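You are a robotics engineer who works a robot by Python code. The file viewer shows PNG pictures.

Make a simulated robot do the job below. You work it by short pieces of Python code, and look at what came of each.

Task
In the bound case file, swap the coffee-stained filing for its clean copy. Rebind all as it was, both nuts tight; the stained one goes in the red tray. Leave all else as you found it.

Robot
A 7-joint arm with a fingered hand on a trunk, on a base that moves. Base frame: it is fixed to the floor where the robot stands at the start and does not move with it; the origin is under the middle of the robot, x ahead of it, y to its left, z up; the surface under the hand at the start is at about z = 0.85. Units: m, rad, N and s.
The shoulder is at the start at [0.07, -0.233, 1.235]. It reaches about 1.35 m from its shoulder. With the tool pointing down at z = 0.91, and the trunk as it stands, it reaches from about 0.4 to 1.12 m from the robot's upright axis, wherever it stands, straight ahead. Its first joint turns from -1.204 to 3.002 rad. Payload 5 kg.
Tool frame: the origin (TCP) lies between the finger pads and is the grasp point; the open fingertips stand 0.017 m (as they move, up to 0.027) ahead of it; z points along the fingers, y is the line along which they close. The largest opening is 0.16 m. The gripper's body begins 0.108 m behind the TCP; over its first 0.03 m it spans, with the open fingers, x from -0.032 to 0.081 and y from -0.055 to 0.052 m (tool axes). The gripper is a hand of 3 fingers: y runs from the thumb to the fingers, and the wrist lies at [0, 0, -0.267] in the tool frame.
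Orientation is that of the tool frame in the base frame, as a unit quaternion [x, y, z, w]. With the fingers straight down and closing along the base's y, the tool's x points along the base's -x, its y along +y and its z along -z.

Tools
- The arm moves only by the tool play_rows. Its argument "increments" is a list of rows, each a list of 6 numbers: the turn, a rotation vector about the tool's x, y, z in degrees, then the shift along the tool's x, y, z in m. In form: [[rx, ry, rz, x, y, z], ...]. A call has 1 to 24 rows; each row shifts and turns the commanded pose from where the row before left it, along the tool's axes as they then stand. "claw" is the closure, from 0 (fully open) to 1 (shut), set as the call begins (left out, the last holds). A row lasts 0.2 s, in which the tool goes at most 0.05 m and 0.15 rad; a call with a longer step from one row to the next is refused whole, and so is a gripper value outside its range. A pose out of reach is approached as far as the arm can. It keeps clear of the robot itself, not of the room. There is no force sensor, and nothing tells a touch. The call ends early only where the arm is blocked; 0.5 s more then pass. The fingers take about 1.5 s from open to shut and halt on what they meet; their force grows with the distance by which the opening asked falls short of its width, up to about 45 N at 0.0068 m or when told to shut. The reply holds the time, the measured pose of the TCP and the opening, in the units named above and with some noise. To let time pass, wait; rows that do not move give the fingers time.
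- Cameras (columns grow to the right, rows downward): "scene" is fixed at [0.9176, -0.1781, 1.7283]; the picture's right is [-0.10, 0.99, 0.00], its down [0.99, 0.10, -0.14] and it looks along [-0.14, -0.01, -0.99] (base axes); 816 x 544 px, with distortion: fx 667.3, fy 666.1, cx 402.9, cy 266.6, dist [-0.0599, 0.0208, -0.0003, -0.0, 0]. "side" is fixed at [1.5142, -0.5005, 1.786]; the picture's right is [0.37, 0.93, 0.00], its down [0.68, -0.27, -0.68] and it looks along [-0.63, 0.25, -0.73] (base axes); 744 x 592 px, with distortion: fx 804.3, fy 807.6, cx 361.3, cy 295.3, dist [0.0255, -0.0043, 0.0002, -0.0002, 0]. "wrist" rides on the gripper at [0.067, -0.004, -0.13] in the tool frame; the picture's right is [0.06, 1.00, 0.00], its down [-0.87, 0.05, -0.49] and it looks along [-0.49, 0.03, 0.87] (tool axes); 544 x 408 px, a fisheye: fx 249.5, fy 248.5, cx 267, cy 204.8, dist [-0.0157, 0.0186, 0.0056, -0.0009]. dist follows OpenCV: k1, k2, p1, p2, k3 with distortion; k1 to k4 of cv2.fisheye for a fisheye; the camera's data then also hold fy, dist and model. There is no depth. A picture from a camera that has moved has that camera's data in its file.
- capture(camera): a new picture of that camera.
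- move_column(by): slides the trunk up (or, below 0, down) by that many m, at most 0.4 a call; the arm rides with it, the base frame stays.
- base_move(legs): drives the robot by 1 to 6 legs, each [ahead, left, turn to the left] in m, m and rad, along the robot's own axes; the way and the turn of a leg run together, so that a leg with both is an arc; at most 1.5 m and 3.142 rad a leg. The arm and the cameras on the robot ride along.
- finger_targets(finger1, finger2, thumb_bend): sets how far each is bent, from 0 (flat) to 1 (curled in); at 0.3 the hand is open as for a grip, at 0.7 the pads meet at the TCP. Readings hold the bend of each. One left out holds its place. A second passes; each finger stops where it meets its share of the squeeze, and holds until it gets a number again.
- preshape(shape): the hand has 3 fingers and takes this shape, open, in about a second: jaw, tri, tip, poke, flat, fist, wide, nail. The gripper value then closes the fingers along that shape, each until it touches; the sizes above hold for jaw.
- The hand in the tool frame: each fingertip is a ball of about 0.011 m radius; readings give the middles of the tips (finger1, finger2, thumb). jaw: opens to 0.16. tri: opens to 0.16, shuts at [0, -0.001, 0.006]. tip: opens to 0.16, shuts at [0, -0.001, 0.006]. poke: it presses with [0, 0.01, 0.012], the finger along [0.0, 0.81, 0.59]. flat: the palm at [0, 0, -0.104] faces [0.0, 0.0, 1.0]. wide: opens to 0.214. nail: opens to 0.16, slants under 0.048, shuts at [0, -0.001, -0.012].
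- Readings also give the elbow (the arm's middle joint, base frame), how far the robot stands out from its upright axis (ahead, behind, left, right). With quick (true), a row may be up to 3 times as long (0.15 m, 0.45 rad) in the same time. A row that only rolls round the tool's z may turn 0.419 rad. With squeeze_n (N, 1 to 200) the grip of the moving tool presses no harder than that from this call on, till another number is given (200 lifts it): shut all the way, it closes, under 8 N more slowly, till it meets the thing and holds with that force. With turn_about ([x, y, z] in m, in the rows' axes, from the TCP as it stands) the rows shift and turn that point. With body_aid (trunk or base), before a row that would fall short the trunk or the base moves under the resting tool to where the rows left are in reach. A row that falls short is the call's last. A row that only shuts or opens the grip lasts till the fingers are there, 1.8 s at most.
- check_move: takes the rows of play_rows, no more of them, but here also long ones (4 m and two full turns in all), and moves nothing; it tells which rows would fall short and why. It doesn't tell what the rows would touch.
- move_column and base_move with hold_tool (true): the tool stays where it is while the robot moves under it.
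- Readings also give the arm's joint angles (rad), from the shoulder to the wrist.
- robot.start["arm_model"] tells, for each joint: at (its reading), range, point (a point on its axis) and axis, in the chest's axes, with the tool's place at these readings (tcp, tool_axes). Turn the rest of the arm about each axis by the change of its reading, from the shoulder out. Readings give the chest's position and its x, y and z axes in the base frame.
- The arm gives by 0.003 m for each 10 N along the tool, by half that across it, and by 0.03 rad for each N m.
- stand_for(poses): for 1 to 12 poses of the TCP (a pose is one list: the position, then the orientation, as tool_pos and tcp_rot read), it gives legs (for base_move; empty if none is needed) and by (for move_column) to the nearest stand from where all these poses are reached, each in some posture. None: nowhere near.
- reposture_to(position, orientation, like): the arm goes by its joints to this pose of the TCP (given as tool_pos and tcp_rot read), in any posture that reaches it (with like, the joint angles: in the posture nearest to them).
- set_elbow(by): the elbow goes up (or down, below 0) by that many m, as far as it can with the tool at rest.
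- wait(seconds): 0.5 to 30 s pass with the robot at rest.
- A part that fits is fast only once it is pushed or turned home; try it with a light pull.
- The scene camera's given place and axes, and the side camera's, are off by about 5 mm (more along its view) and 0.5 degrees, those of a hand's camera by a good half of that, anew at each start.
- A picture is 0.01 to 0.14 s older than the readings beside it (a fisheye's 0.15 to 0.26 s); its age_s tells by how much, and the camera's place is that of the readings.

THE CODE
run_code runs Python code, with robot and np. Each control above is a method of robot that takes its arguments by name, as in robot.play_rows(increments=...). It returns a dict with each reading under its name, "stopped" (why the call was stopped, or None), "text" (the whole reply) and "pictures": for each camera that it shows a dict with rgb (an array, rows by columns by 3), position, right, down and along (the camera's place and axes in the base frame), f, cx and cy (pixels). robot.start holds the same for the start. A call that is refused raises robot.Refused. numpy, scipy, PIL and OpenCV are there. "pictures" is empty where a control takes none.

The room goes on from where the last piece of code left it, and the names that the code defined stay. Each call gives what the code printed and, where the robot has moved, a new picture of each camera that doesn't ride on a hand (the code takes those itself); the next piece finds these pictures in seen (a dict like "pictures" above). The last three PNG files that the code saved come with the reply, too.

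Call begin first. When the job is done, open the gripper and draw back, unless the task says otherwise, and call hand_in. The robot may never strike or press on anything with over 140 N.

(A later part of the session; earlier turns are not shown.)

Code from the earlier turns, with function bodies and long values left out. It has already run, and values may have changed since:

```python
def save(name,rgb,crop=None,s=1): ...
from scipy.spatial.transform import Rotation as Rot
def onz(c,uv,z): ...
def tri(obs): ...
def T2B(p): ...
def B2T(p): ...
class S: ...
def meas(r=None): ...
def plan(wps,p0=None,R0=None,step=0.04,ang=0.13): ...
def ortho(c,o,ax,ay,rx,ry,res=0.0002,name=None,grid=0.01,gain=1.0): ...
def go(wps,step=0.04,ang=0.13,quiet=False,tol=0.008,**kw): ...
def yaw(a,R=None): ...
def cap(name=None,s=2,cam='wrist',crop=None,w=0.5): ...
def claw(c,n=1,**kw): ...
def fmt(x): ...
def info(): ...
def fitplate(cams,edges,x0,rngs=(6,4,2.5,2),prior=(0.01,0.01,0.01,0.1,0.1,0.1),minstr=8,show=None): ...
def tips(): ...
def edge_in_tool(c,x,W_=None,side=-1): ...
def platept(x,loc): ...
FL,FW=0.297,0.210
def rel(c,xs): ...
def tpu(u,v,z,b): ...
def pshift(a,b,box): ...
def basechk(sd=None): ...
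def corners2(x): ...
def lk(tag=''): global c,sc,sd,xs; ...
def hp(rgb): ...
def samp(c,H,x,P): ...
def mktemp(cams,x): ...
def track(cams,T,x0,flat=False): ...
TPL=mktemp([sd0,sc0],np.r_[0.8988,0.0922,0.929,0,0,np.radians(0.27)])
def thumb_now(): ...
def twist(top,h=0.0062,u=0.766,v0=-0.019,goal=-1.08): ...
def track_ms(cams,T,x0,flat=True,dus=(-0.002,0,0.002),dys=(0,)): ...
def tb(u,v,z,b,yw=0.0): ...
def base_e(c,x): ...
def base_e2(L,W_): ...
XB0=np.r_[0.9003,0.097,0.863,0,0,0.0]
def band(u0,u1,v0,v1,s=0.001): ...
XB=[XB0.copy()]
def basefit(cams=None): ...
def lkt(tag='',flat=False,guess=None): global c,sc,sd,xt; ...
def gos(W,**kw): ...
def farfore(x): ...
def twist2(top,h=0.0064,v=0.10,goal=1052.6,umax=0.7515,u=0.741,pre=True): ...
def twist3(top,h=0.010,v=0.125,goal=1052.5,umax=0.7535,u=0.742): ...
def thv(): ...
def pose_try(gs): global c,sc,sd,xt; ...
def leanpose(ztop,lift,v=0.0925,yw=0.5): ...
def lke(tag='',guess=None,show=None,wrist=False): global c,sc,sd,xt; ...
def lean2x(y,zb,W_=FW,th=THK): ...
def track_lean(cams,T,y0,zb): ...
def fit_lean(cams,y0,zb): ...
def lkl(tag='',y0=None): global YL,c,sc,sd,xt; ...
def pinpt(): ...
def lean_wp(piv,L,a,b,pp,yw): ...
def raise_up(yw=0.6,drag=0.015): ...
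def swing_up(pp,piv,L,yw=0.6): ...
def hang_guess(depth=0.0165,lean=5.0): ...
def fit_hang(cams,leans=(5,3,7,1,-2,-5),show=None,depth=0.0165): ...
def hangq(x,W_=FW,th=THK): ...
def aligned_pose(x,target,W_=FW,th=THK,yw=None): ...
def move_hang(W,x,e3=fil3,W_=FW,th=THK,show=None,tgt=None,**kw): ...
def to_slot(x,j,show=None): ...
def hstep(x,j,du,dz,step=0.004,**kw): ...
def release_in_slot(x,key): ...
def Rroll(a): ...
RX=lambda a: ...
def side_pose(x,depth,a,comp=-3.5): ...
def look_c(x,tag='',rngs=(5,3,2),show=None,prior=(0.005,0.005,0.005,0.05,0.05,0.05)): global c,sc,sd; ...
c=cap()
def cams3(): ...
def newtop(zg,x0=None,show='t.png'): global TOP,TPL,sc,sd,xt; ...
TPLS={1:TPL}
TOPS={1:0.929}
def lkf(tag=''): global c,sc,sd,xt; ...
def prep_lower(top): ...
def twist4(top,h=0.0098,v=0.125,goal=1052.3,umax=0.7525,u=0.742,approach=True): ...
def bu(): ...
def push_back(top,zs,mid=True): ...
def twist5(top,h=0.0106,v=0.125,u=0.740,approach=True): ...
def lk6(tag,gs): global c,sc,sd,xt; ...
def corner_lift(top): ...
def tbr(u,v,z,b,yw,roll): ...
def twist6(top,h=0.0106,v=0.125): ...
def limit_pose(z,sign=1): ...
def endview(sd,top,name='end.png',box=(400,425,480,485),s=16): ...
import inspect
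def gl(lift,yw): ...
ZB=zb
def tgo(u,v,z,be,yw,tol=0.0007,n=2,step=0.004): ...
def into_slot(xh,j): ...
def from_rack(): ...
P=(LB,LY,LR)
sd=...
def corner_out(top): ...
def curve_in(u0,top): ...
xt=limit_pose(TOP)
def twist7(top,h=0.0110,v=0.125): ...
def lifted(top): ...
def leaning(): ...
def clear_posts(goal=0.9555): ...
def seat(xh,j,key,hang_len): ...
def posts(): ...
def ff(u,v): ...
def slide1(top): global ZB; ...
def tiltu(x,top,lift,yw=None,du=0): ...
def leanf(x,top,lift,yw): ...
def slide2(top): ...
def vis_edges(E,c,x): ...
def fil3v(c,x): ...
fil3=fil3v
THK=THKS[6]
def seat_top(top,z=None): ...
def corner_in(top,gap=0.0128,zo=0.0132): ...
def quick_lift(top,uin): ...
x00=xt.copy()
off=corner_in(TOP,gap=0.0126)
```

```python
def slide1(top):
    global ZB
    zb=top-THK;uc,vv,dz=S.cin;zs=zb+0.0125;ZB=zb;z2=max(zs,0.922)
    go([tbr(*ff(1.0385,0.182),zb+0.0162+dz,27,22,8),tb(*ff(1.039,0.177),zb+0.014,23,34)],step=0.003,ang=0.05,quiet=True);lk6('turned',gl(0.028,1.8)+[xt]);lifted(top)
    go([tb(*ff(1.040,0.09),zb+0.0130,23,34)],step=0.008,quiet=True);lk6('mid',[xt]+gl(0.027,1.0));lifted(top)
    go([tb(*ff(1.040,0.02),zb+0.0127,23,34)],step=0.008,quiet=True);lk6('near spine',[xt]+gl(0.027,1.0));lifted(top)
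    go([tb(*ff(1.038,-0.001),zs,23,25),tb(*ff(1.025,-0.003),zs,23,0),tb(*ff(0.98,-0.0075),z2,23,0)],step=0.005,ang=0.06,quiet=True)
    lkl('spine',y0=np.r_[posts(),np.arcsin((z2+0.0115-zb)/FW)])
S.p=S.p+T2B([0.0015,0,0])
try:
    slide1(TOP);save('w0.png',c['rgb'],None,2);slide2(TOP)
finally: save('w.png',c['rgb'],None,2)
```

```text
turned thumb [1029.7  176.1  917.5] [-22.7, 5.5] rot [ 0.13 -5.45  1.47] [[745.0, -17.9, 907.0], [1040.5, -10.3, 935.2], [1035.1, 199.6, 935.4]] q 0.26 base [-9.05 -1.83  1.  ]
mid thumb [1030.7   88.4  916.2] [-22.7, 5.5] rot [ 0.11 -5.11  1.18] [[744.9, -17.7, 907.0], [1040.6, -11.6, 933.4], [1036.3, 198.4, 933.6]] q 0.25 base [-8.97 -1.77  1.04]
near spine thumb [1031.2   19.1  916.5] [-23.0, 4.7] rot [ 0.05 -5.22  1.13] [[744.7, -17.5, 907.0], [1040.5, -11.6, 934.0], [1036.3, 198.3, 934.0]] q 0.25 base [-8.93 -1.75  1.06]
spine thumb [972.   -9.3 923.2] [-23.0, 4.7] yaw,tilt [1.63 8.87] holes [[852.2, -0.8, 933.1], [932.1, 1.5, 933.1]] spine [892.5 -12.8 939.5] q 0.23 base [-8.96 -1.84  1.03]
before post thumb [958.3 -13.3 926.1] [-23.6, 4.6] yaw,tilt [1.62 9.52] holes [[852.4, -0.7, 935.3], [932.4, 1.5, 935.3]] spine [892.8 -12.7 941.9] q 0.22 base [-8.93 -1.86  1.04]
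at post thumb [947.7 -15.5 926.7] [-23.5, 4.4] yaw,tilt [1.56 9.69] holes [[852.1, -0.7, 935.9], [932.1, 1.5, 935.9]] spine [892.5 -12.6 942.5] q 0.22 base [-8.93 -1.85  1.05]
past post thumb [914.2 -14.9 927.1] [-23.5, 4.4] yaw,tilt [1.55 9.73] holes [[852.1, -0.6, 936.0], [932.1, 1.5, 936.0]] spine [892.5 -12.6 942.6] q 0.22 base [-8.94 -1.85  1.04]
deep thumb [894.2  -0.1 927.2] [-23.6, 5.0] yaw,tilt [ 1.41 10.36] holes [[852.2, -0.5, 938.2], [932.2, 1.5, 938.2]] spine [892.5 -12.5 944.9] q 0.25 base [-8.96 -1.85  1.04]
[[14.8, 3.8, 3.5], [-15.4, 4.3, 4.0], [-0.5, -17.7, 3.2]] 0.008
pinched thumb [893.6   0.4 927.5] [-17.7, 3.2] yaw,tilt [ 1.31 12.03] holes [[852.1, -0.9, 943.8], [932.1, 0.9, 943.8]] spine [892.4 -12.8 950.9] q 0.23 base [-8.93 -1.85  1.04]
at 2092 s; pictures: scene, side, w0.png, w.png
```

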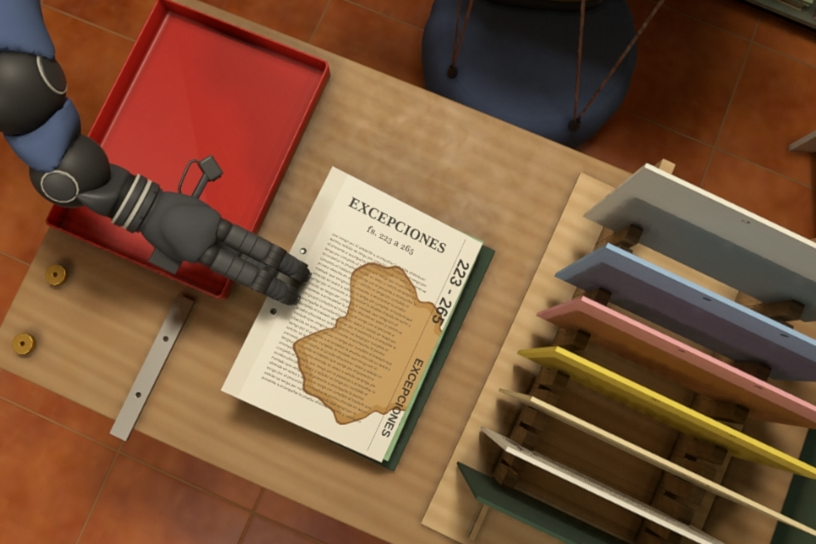

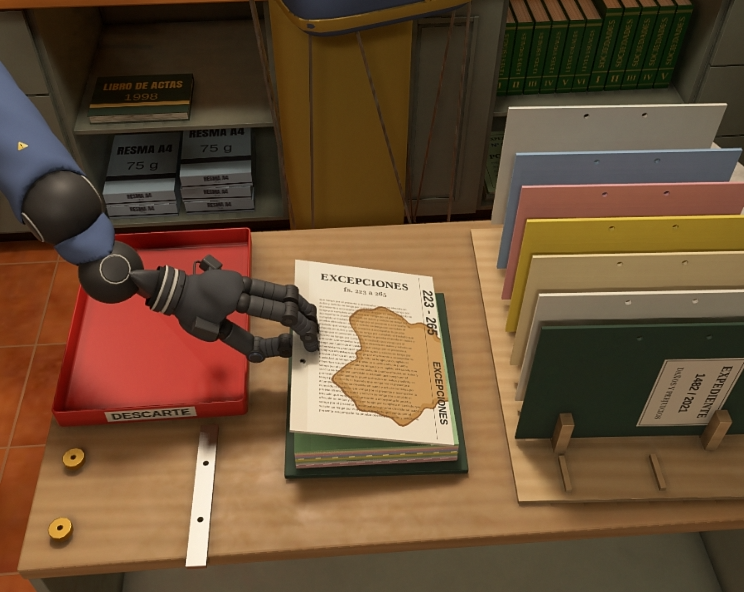

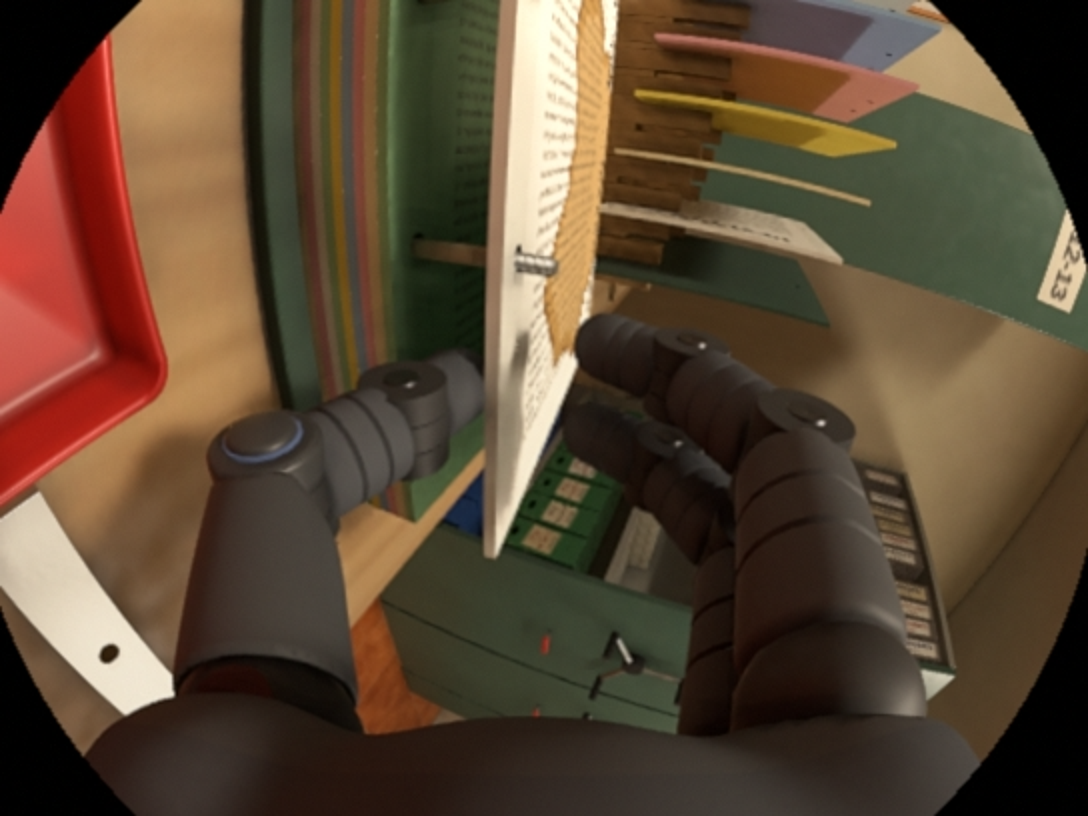

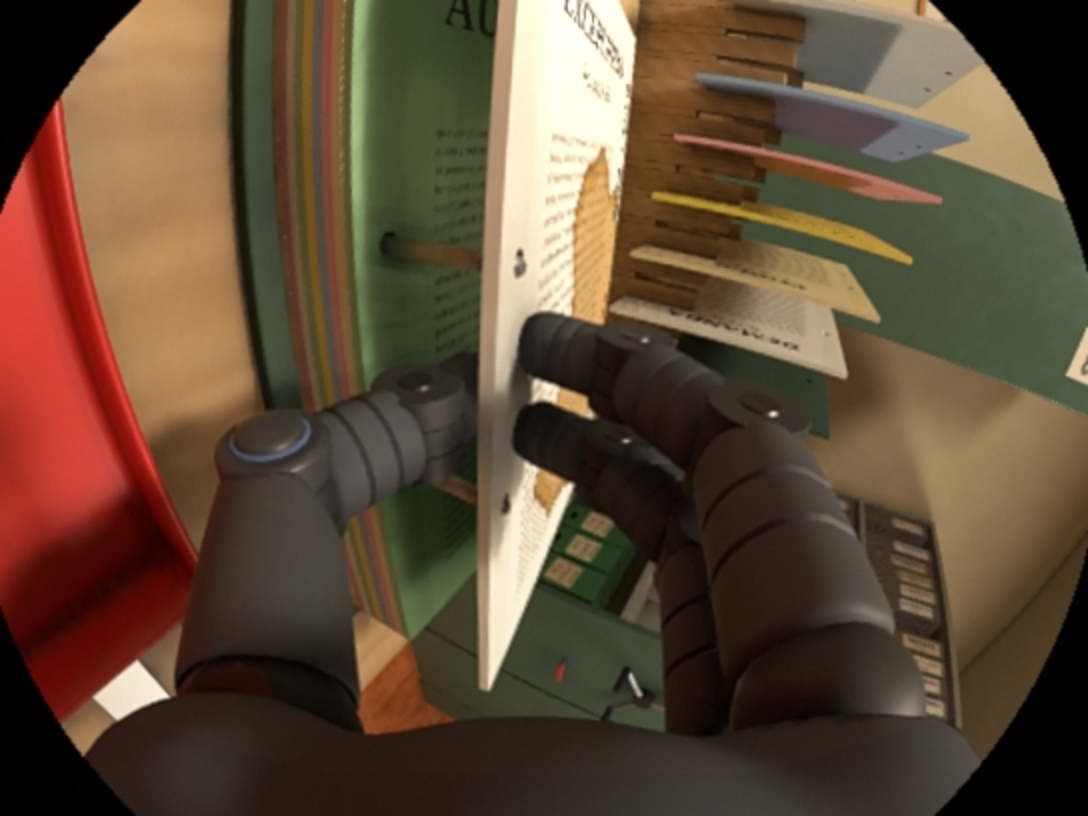

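```python
clear_posts()
PP,PIV,LL=raise_up(yw=1.0,drag=0.008)
W=[lean_wp(PIV+[0,0,0.014*np.clip((a-50)/38,0,1)],LL,a,a,PP,1.0) for a in np.linspace(30,89,13)[1:]]+[(np.array([0.90,0.13,1.19]),yaw(1.0))]
gos(W,step=0.02,ang=0.09,quiet=True);print(tips())
cs=cams3();xh=fit_hang(cs,show='h.png')
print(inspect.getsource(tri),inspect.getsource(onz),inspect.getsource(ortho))
save('sd.png',cs[0]['rgb'],(35,215,275,435),5);save('sc.png',cs[1]['rgb'],(35,0,345,310),4)
```

```text
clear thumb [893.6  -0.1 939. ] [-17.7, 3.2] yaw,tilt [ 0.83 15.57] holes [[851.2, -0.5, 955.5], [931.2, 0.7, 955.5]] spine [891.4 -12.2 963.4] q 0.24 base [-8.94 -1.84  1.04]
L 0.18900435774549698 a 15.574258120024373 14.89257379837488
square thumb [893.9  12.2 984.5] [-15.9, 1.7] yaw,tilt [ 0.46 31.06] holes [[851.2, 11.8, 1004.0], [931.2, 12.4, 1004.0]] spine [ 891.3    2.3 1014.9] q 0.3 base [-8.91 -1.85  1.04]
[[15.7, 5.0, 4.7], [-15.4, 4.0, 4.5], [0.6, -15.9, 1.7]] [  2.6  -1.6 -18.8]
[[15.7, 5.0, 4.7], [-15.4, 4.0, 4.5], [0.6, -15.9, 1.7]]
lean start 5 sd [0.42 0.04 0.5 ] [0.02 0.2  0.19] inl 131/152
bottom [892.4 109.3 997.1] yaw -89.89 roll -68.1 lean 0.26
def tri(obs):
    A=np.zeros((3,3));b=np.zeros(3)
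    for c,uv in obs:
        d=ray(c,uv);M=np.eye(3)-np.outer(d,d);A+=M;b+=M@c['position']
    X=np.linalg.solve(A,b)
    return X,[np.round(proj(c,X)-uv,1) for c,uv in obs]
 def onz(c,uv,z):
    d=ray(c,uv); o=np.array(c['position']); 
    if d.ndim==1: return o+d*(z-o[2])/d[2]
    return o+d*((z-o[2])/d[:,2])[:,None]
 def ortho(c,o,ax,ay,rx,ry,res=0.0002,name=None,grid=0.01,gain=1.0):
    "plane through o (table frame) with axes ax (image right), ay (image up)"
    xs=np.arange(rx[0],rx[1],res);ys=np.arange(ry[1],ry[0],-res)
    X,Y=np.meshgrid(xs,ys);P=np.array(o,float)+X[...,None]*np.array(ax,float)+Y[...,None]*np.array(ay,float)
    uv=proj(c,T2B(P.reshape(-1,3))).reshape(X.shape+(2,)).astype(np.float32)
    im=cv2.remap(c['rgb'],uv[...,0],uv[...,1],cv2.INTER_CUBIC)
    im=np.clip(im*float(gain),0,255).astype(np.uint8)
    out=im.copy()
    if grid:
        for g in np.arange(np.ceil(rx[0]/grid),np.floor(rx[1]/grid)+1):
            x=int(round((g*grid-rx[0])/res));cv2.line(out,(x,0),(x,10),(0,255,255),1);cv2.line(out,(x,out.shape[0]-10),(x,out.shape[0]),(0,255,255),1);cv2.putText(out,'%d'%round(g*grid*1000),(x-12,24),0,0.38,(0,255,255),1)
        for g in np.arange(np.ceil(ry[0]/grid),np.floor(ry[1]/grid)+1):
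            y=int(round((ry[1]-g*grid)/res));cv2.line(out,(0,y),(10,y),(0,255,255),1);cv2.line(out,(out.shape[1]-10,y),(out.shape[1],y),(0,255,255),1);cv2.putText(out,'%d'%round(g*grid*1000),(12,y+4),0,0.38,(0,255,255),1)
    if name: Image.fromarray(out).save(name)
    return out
at 2101 s; pictures: scene, side, h.png, sd.png, sc.png
```

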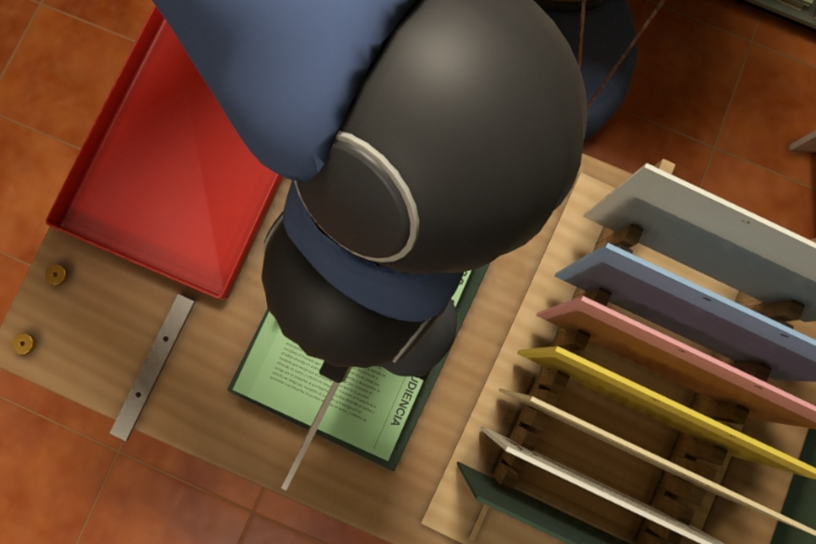

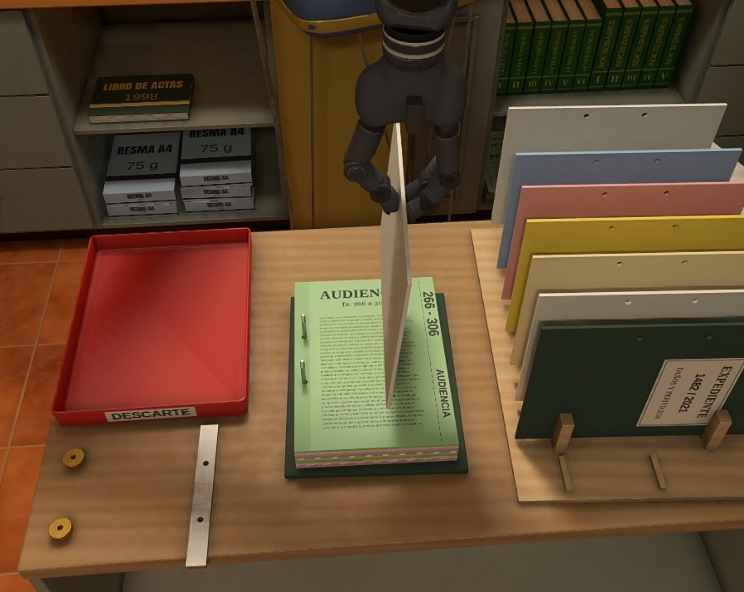

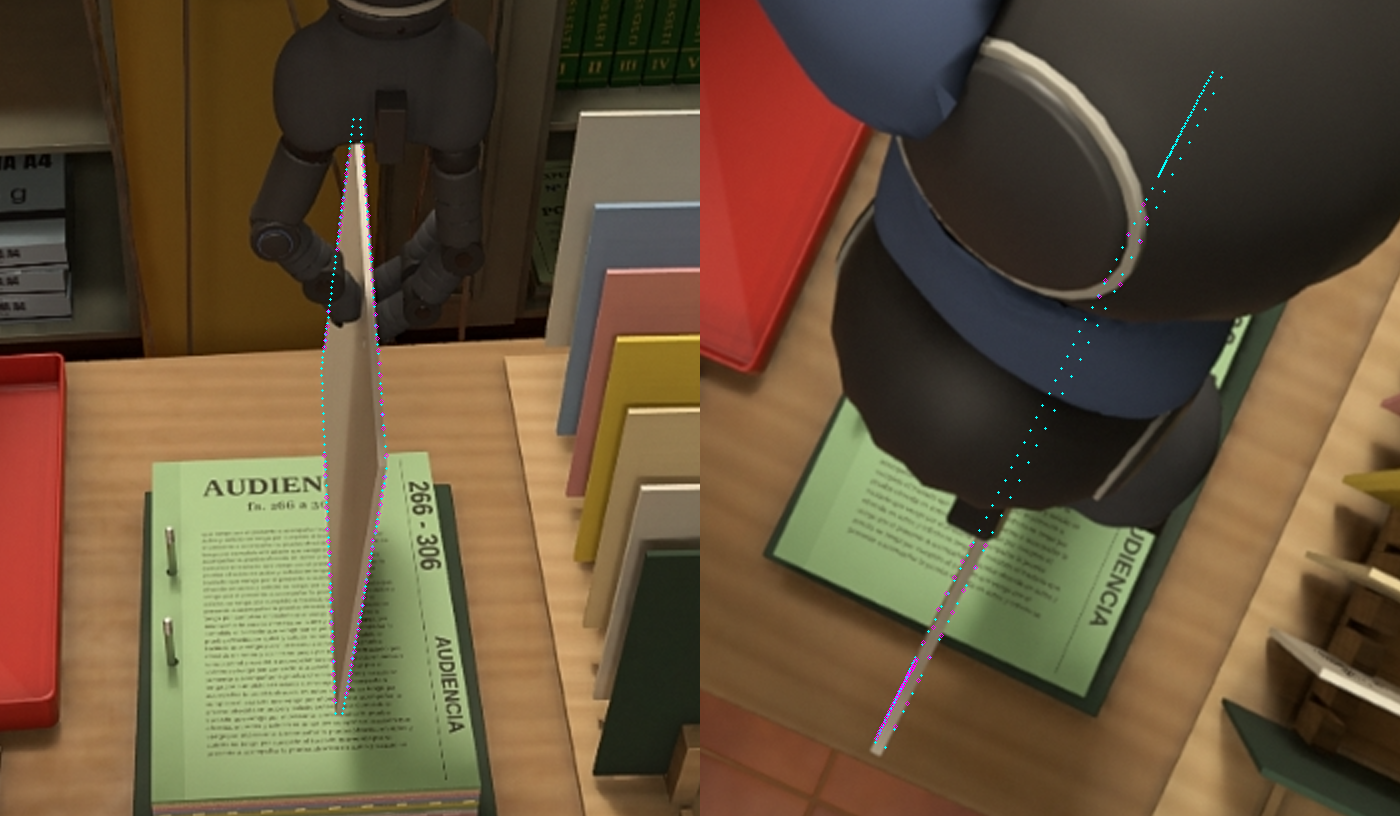

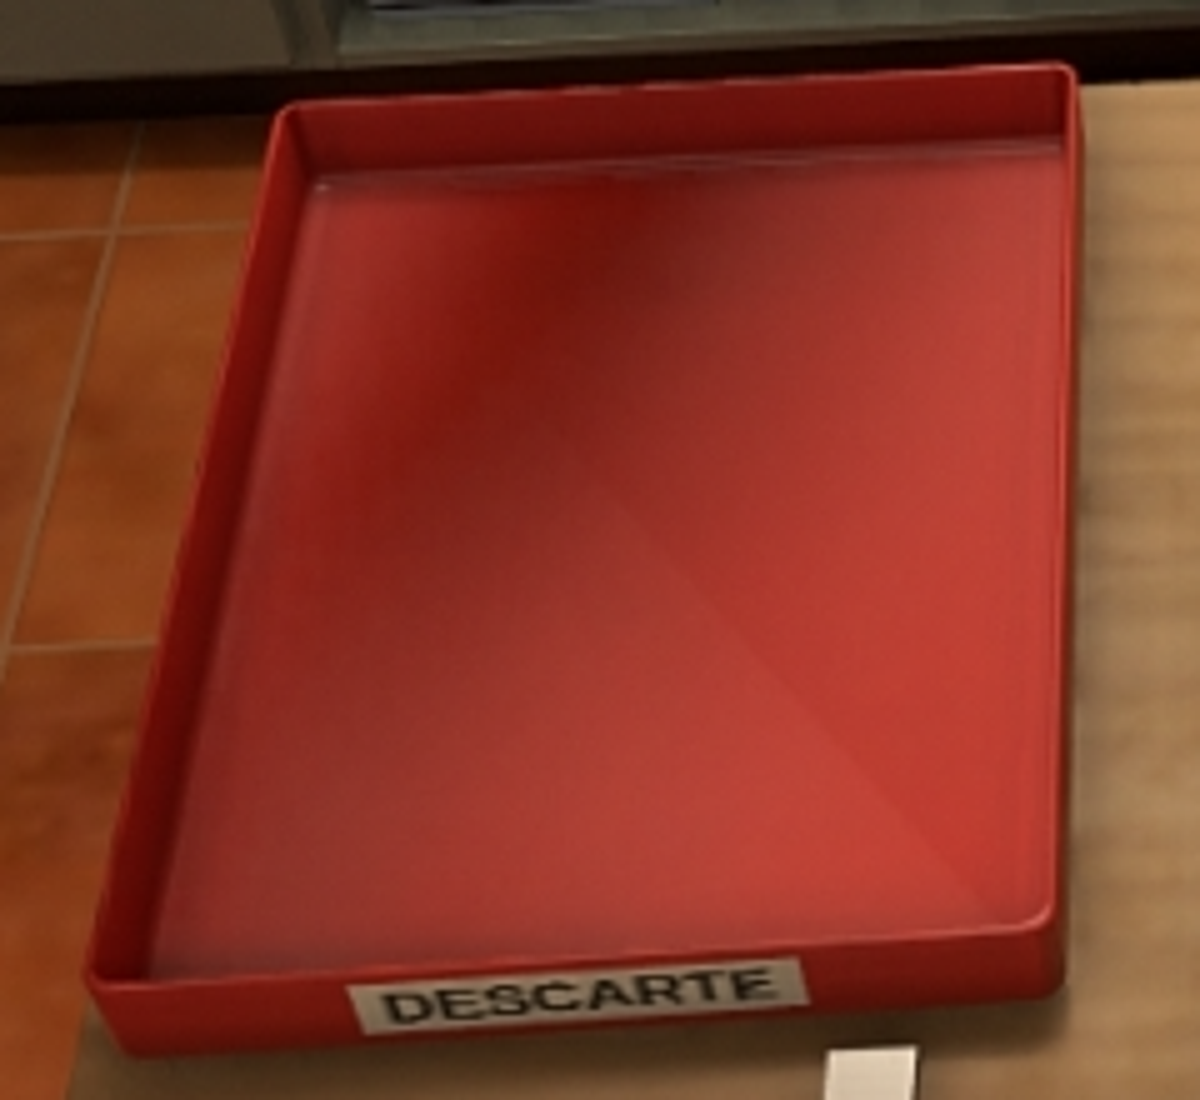

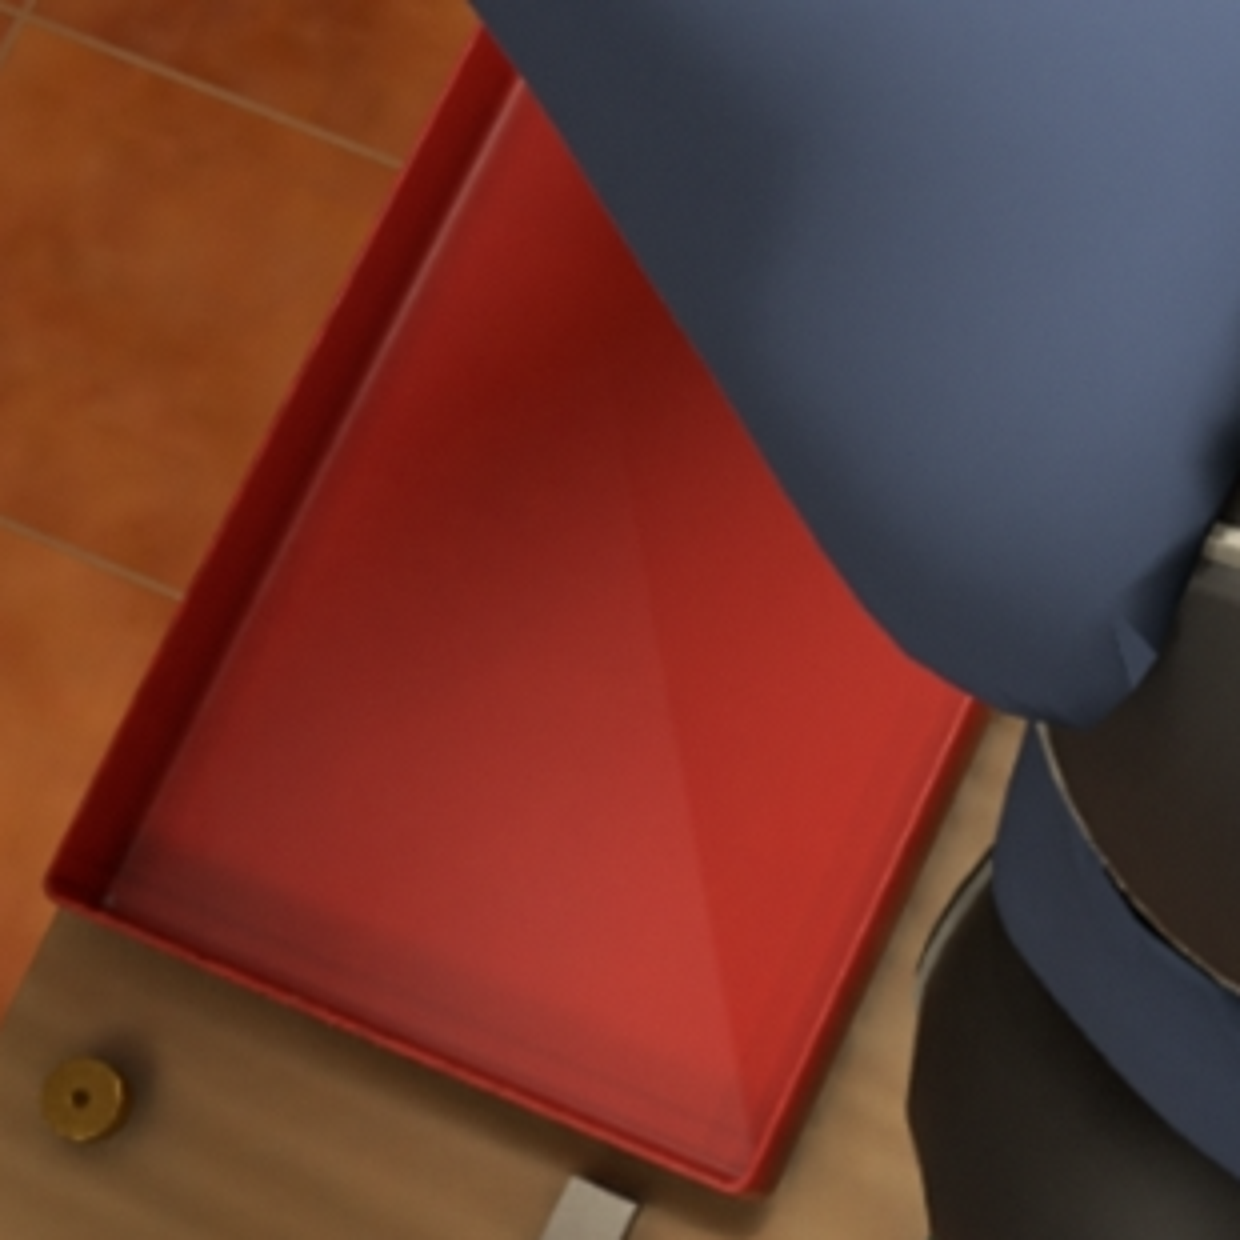

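```python
sd,sc=cs
ps=lambda x,y:np.array([35+x/5-0.4,215+y/5-0.4]);pc=lambda x,y:np.array([35+x/4-0.375,y/4-0.375])
for n,a,b_ in (('far left',(90,984),(52,892)),('far right',(1046,924),(740,1187))):
    X,e=tri([(sd,ps(*a)),(sc,pc(*b_))]);print(n,np.round(B2T(X),4),e)
TR=[B2T(onz(sd,ps(*q),0.887)) for q in ((282,106),(1072,63),(1052,928),(88,986))];print(np.round(TR,4))
print('floor corner',np.round(B2T(tri([(sd,ps(152,975)),(sc,pc(112,900))])[0]),4),np.round(B2T(onz(sd,ps(318,185),0.853)),4),np.round(B2T(onz(sd,ps(1058,148),0.853)),4))
o=ortho(sd,[0,0,0.887],[0,1,0],[-1,0,0],(-0.37,-0.05),(-0.99,-0.57),res=0.0004,name='o.png',grid=0.02,gain=1.3)
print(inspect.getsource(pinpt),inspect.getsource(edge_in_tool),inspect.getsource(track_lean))
```

```text
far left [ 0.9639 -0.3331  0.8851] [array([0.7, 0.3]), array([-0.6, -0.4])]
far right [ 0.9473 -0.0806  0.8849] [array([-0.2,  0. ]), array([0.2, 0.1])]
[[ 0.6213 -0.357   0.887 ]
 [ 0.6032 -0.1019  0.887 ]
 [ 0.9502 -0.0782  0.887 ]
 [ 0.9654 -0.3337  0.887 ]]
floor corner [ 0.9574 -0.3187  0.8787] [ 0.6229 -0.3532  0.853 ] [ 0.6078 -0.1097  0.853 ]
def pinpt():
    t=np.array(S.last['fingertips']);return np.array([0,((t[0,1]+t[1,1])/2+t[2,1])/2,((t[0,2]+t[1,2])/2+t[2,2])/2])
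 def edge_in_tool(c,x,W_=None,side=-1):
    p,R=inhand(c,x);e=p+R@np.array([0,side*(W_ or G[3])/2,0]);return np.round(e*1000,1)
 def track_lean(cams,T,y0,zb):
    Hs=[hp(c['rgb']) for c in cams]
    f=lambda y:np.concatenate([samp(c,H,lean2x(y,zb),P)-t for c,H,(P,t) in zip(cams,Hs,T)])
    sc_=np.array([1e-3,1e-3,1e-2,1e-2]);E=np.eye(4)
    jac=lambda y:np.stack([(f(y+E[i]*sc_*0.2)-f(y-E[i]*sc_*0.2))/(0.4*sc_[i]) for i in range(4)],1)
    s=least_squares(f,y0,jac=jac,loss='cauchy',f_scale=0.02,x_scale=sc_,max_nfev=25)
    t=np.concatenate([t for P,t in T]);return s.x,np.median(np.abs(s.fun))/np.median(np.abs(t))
at 2101 s; pictures: o.png
```

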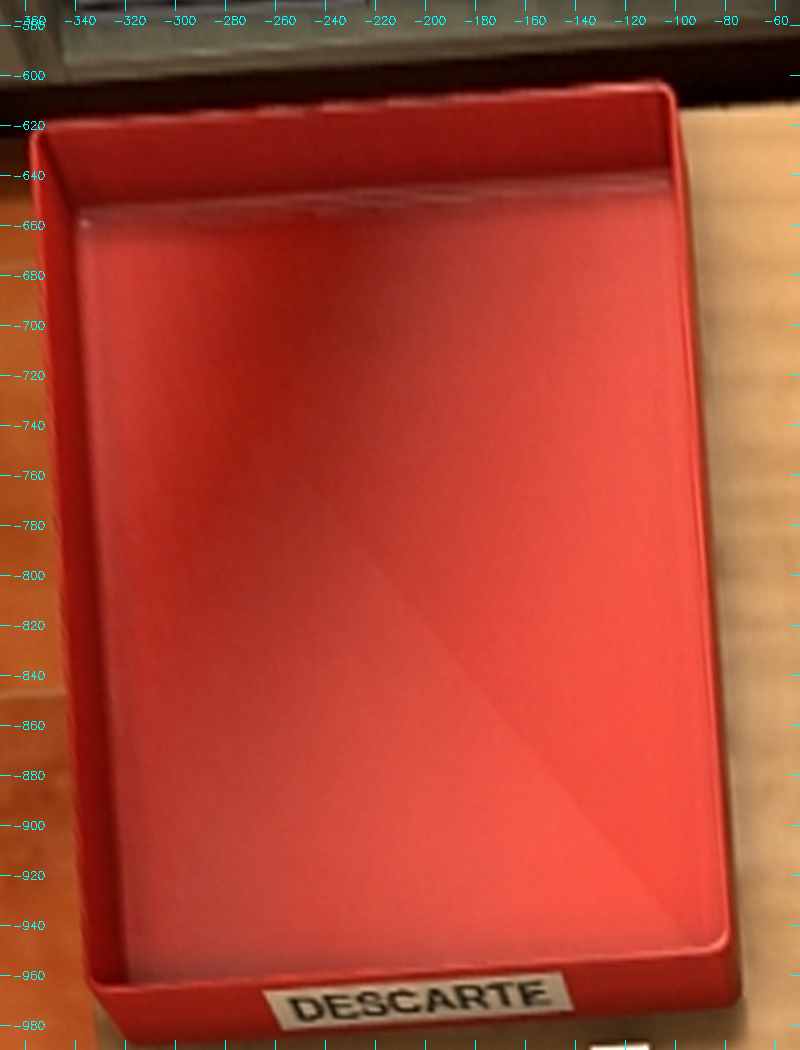

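```python
TY=3.85;TC=np.array([0.7840,-0.2176]);ZF=0.8535
def tl(du,dv,z):
    a=np.radians(TY);return np.array([TC[0]+du*np.cos(a)-dv*np.sin(a),TC[1]+du*np.sin(a)+dv*np.cos(a),z])
PP=pinpt();piv=tl(0.003,0.105,ZF)
W=[(np.array([0.84,0.0,1.19]),yaw(TY)),lean_wp(piv+[0,0,0.09],LL,89,89,PP,TY)]
W2=[lean_wp(piv+[0,0,0.012*np.clip((a-50)/38,0,1)],LL,a,max(a,42),PP,TY) for a in (89,80,70,60,50,42,35)]
W3=[lean_wp(piv,LL,20,42,PP,TY),tb(*tl(0.003,-0.09,0.885),60,TY),tb(*tl(0.003,-0.10,0.877),85,TY)]
rows,_=plan([(T2B(p),R) for p,R in W+W2+W3],step=0.5,ang=1.0);print(robot.check_move(increments=rows)['text'][:600])
gos(W,step=0.025,quiet=True)
cs=cams3();xh=fit_hang(cs,show='h.png')
```

```text
every row is in reach
fingertips at the last pose, as now bent (base frame): [[0.62, -0.547, 0.88], [0.648, -0.557, 0.88], [0.628, -0.572, 0.881]]
lean start 5 sd [0.06 0.07 0.25] [0.02 0.05 0.04] inl 187/204
bottom [ 775.7 -121.8  943. ] yaw -87.39 roll 2.71 lean -0.25
at 2104 s; pictures: scene, side, h.png
```

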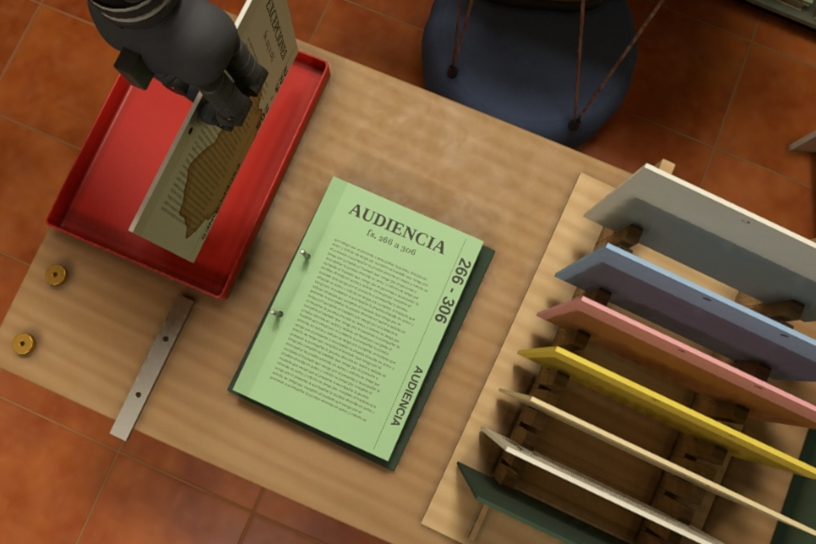

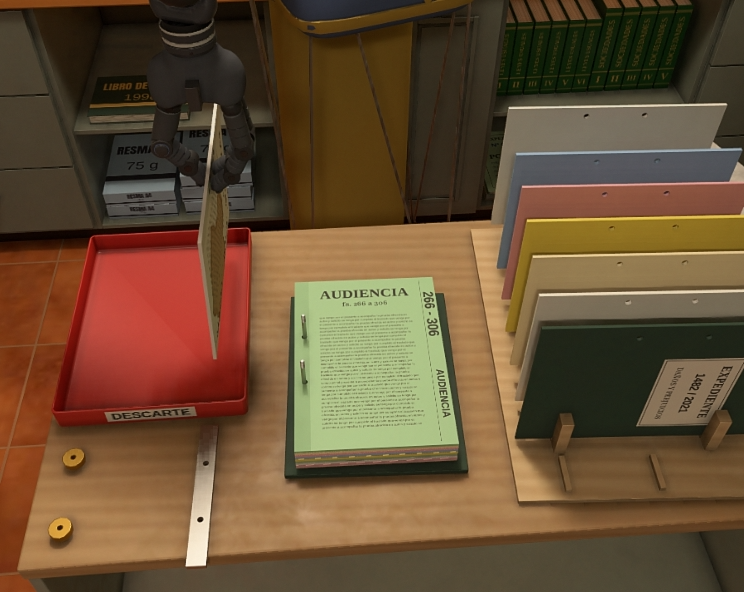

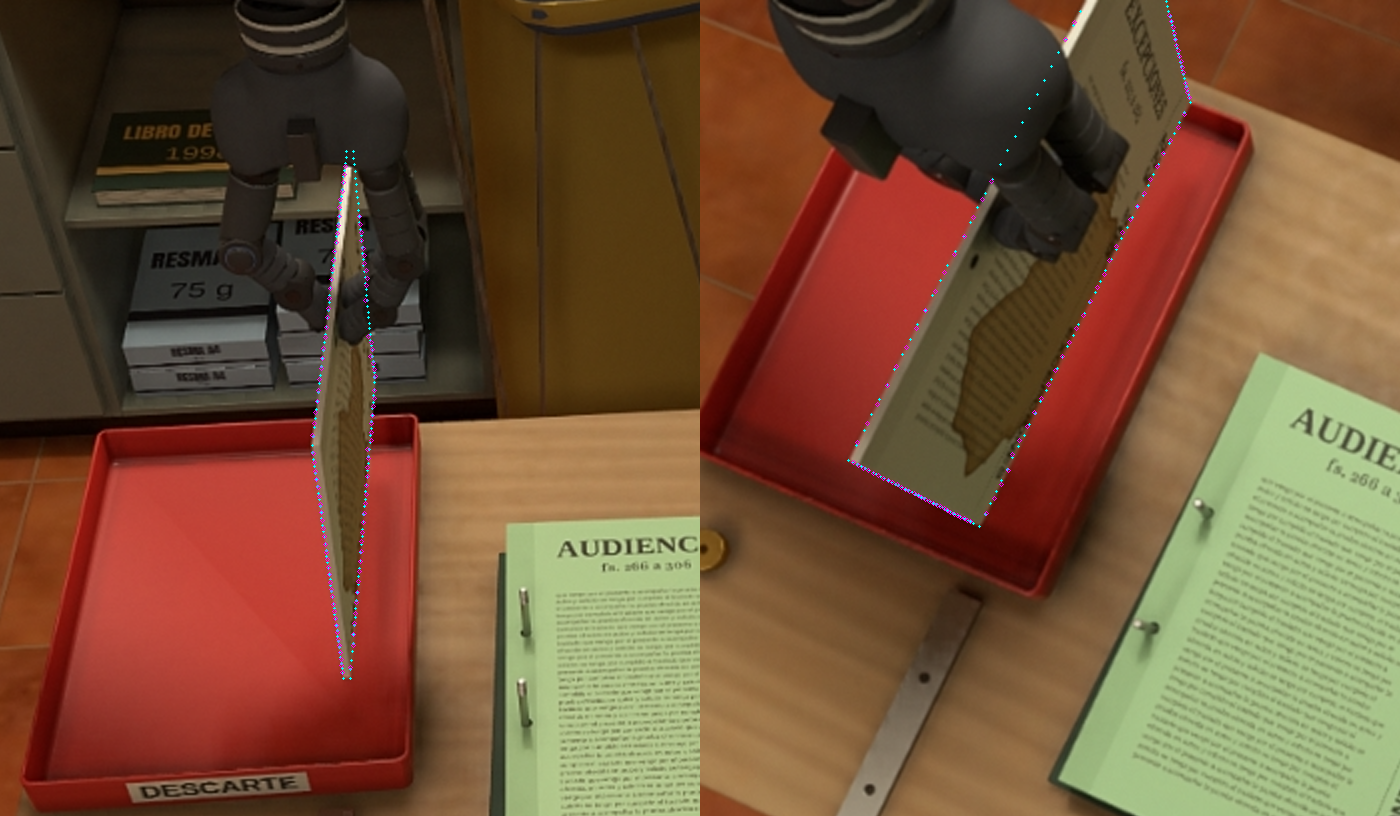

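```python
newtop(0.9028,x0=limit_pose(0.9028));TPLS[7]=TPL;TOPS[7]=TOP;X7=xt.copy();TPL=TPLS[6]
piv=tl(0.005,0.107,ZF)
W2=[lean_wp(piv+[0,0,0.012*np.clip((a-50)/38,0,1)],LL,a,max(a,42),PP,TY) for a in (89,80,70,60,50,42,35)]
gos(W2,step=0.015,ang=0.08,quiet=True)
ZB=ZF;h=piv+Rot.from_rotvec([0,0,np.radians(TY)]).apply([0,-0.196*np.cos(np.radians(35)),0])
xg=lean2x(np.r_[h[0],h[1],np.radians(TY),np.radians(35)],ZF)
cs=cams3();xt=fitplate(cs,fil3,xg,rngs=(7,4,3,2),prior=(0.005,0.005,0.005,0.05,0.05,0.05),minstr=6,show='h.png');print(fmt(xt),info())
def tloc(p):
    a=np.radians(TY);d=p[:2]-TC;return np.round(np.r_[d[0]*np.cos(a)+d[1]*np.sin(a),-d[0]*np.sin(a)+d[1]*np.cos(a),p[2]]*1000,1)
print([tloc(platept(xt,[a*FL/2,s*FW/2,-THK])) for a in(-1,1) for s in(1,-1)],tips())
```

```text
top pos [888.3  91.2 902.8] rot [-0.01  0.    2.49] sd [0.06 0.04 0.14] [0.05 0.05 0.02] inl 216/216
base [-8.81 -1.82  1.03]
pos [ 782.3 -191.1  919.6] rot [-34.33  -1.61   2.99] sd [0.07 0.07 0.12] [0.07 0.04 0.03] inl 210/230
[array([-146.8,  112.3,  855.1]), array([-149.9,  -61.1,  973.6]), array([150.1, 109.3, 858.4]), array([147.1, -64. , 976.9])] [[14.5, 2.9, 2.9], [-15.0, 3.5, 3.6], [-0.3, -16.9, 3.7]]
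at 2110 s; pictures: scene, side, t.png, h.png
```

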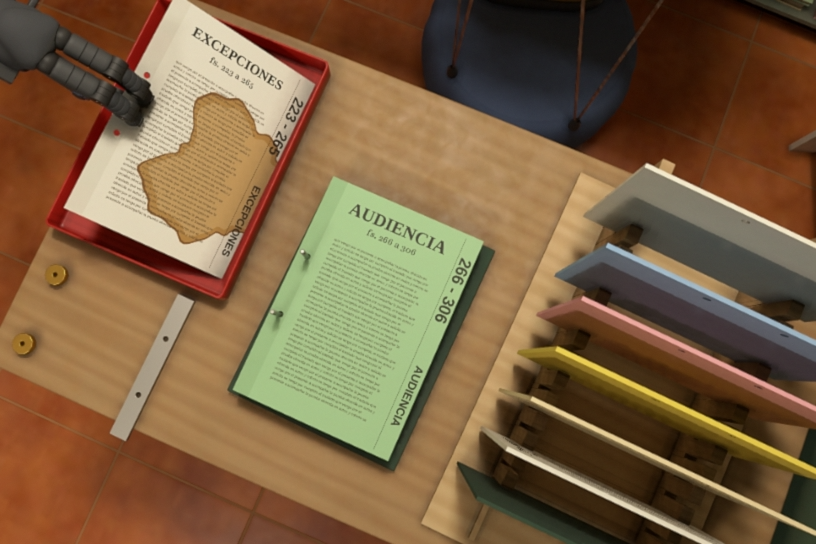

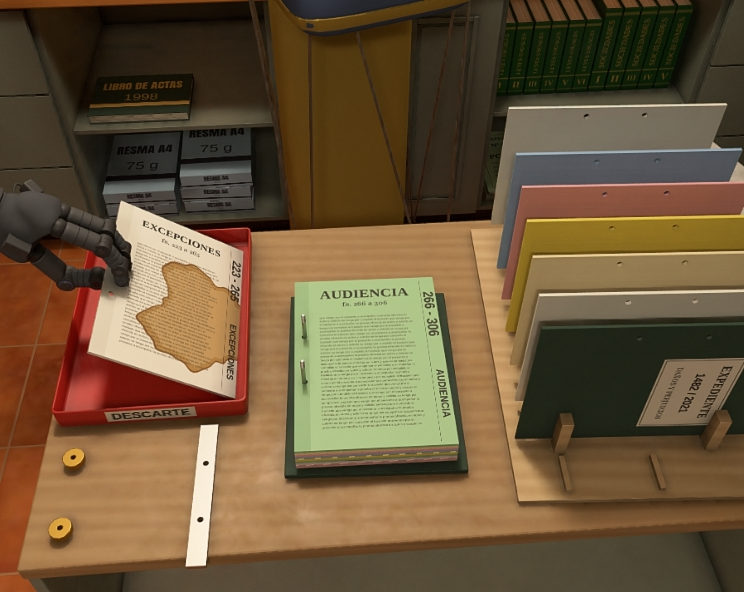

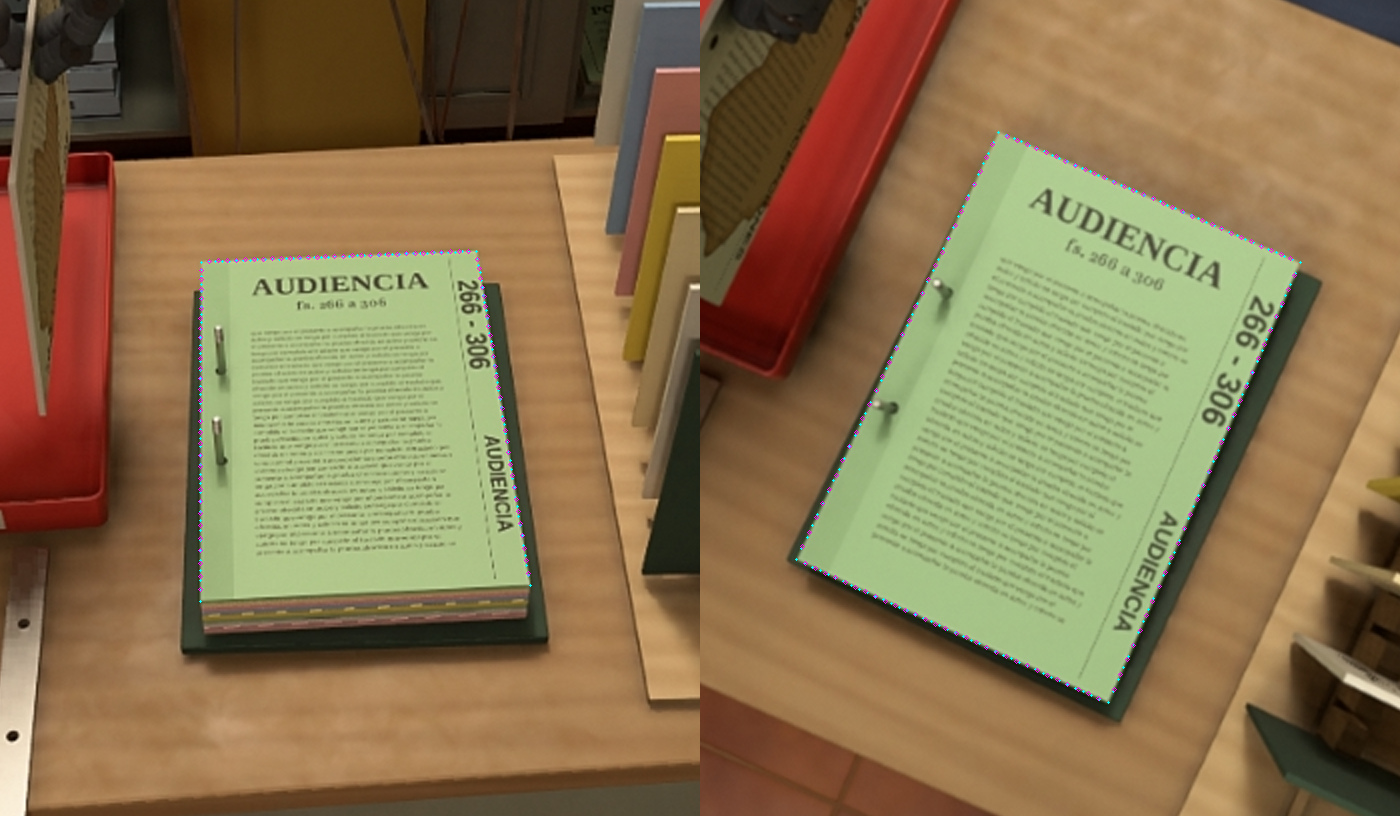

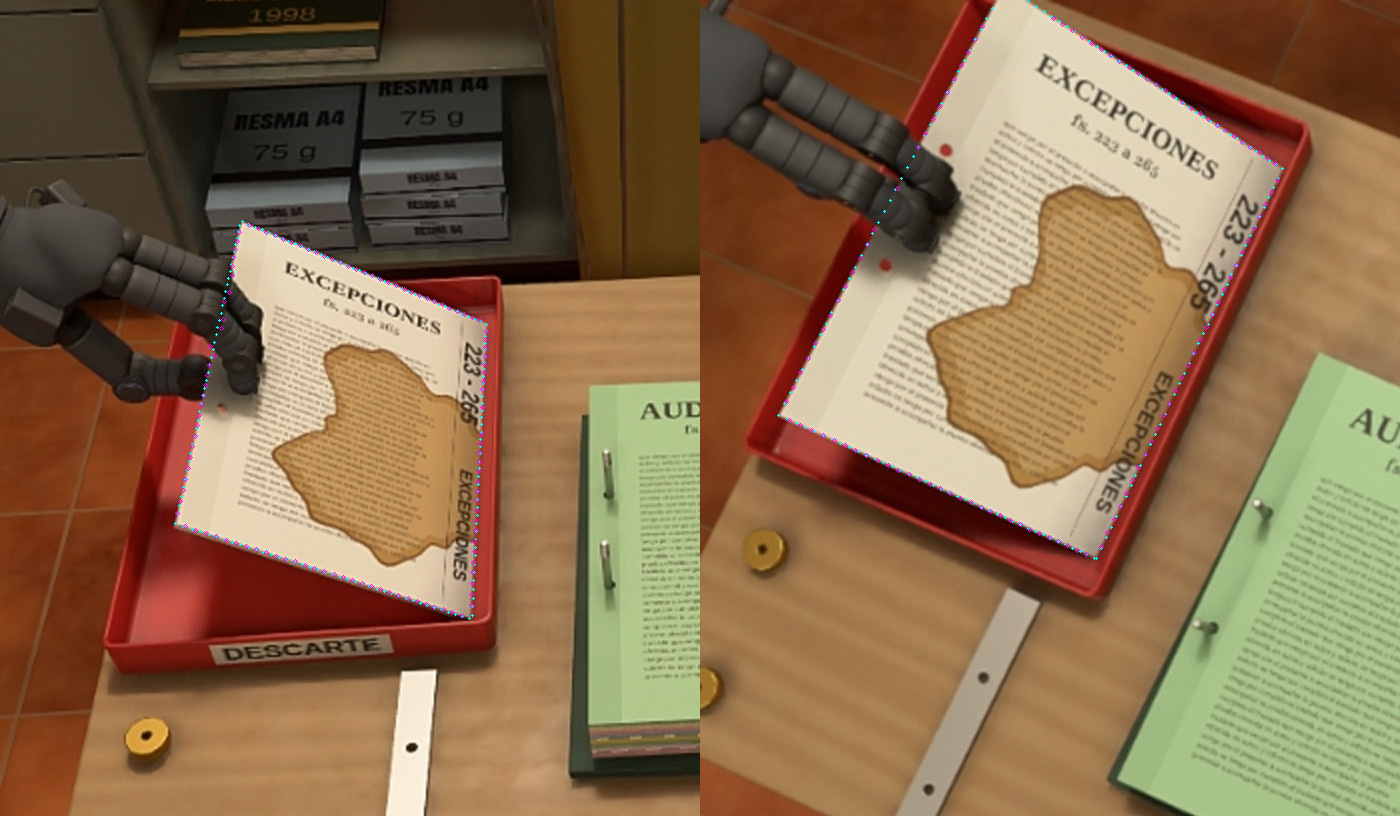

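```python
ZF=0.855;piv=tl(0.005,0.111,ZF)
go([lean_wp(piv,LL,a,42,PP,TY) for a in (30,25,20)],step=0.006,quiet=True)
def tray_look(tag,a):
    global xt
    h=piv+Rot.from_rotvec([0,0,np.radians(TY)]).apply([0,0.004-0.196*np.cos(np.radians(a)),0]);ZB=ZF
    cs=cams3();y,q=fit_lean(cs,np.r_[h[0]-0.004,h[1],np.radians(TY-0.5),np.radians(a)],ZF);xt=lean2x(y,ZF)
    t=np.array(S.last['fingertips'])[2];p,R=meas()
    print(tag,'tilt',round(np.degrees(y[3]),1),'q',round(q,2),[tloc(platept(xt,[a_*FL/2,s*FW/2,-THK])).tolist() for a_ in(-1,1) for s in(1,-1)],'thumb',tloc(B2T(p+R@t)),tips())
tray_look('pinched',20)
claw(0.86,4,squeeze_n=200);tray_look('open',18.5)
cap('w.png')
```

```text
pinched tilt 19.5 q 0.29 [[-145.8, 113.2, 855.1], [-146.8, -84.7, 925.3], [151.2, 111.7, 855.1], [150.2, -86.2, 925.3]] thumb [  2.1 -72.2 911.5] [[14.5, 2.9, 2.9], [-15.4, 2.0, 2.8], [0.4, -19.0, 4.4]]
open tilt 17.8 q 0.32 [[-145.9, 114.6, 855.1], [-147.1, -85.3, 919.4], [151.1, 112.7, 855.1], [149.9, -87.2, 919.4]] thumb [  1.8 -77.8 904.2] [[14.6, 22.4, 6.2], [-15.4, 21.4, 6.0], [0.3, -28.1, 4.8]]
at 2116 s; pictures: scene, side, w.png
```

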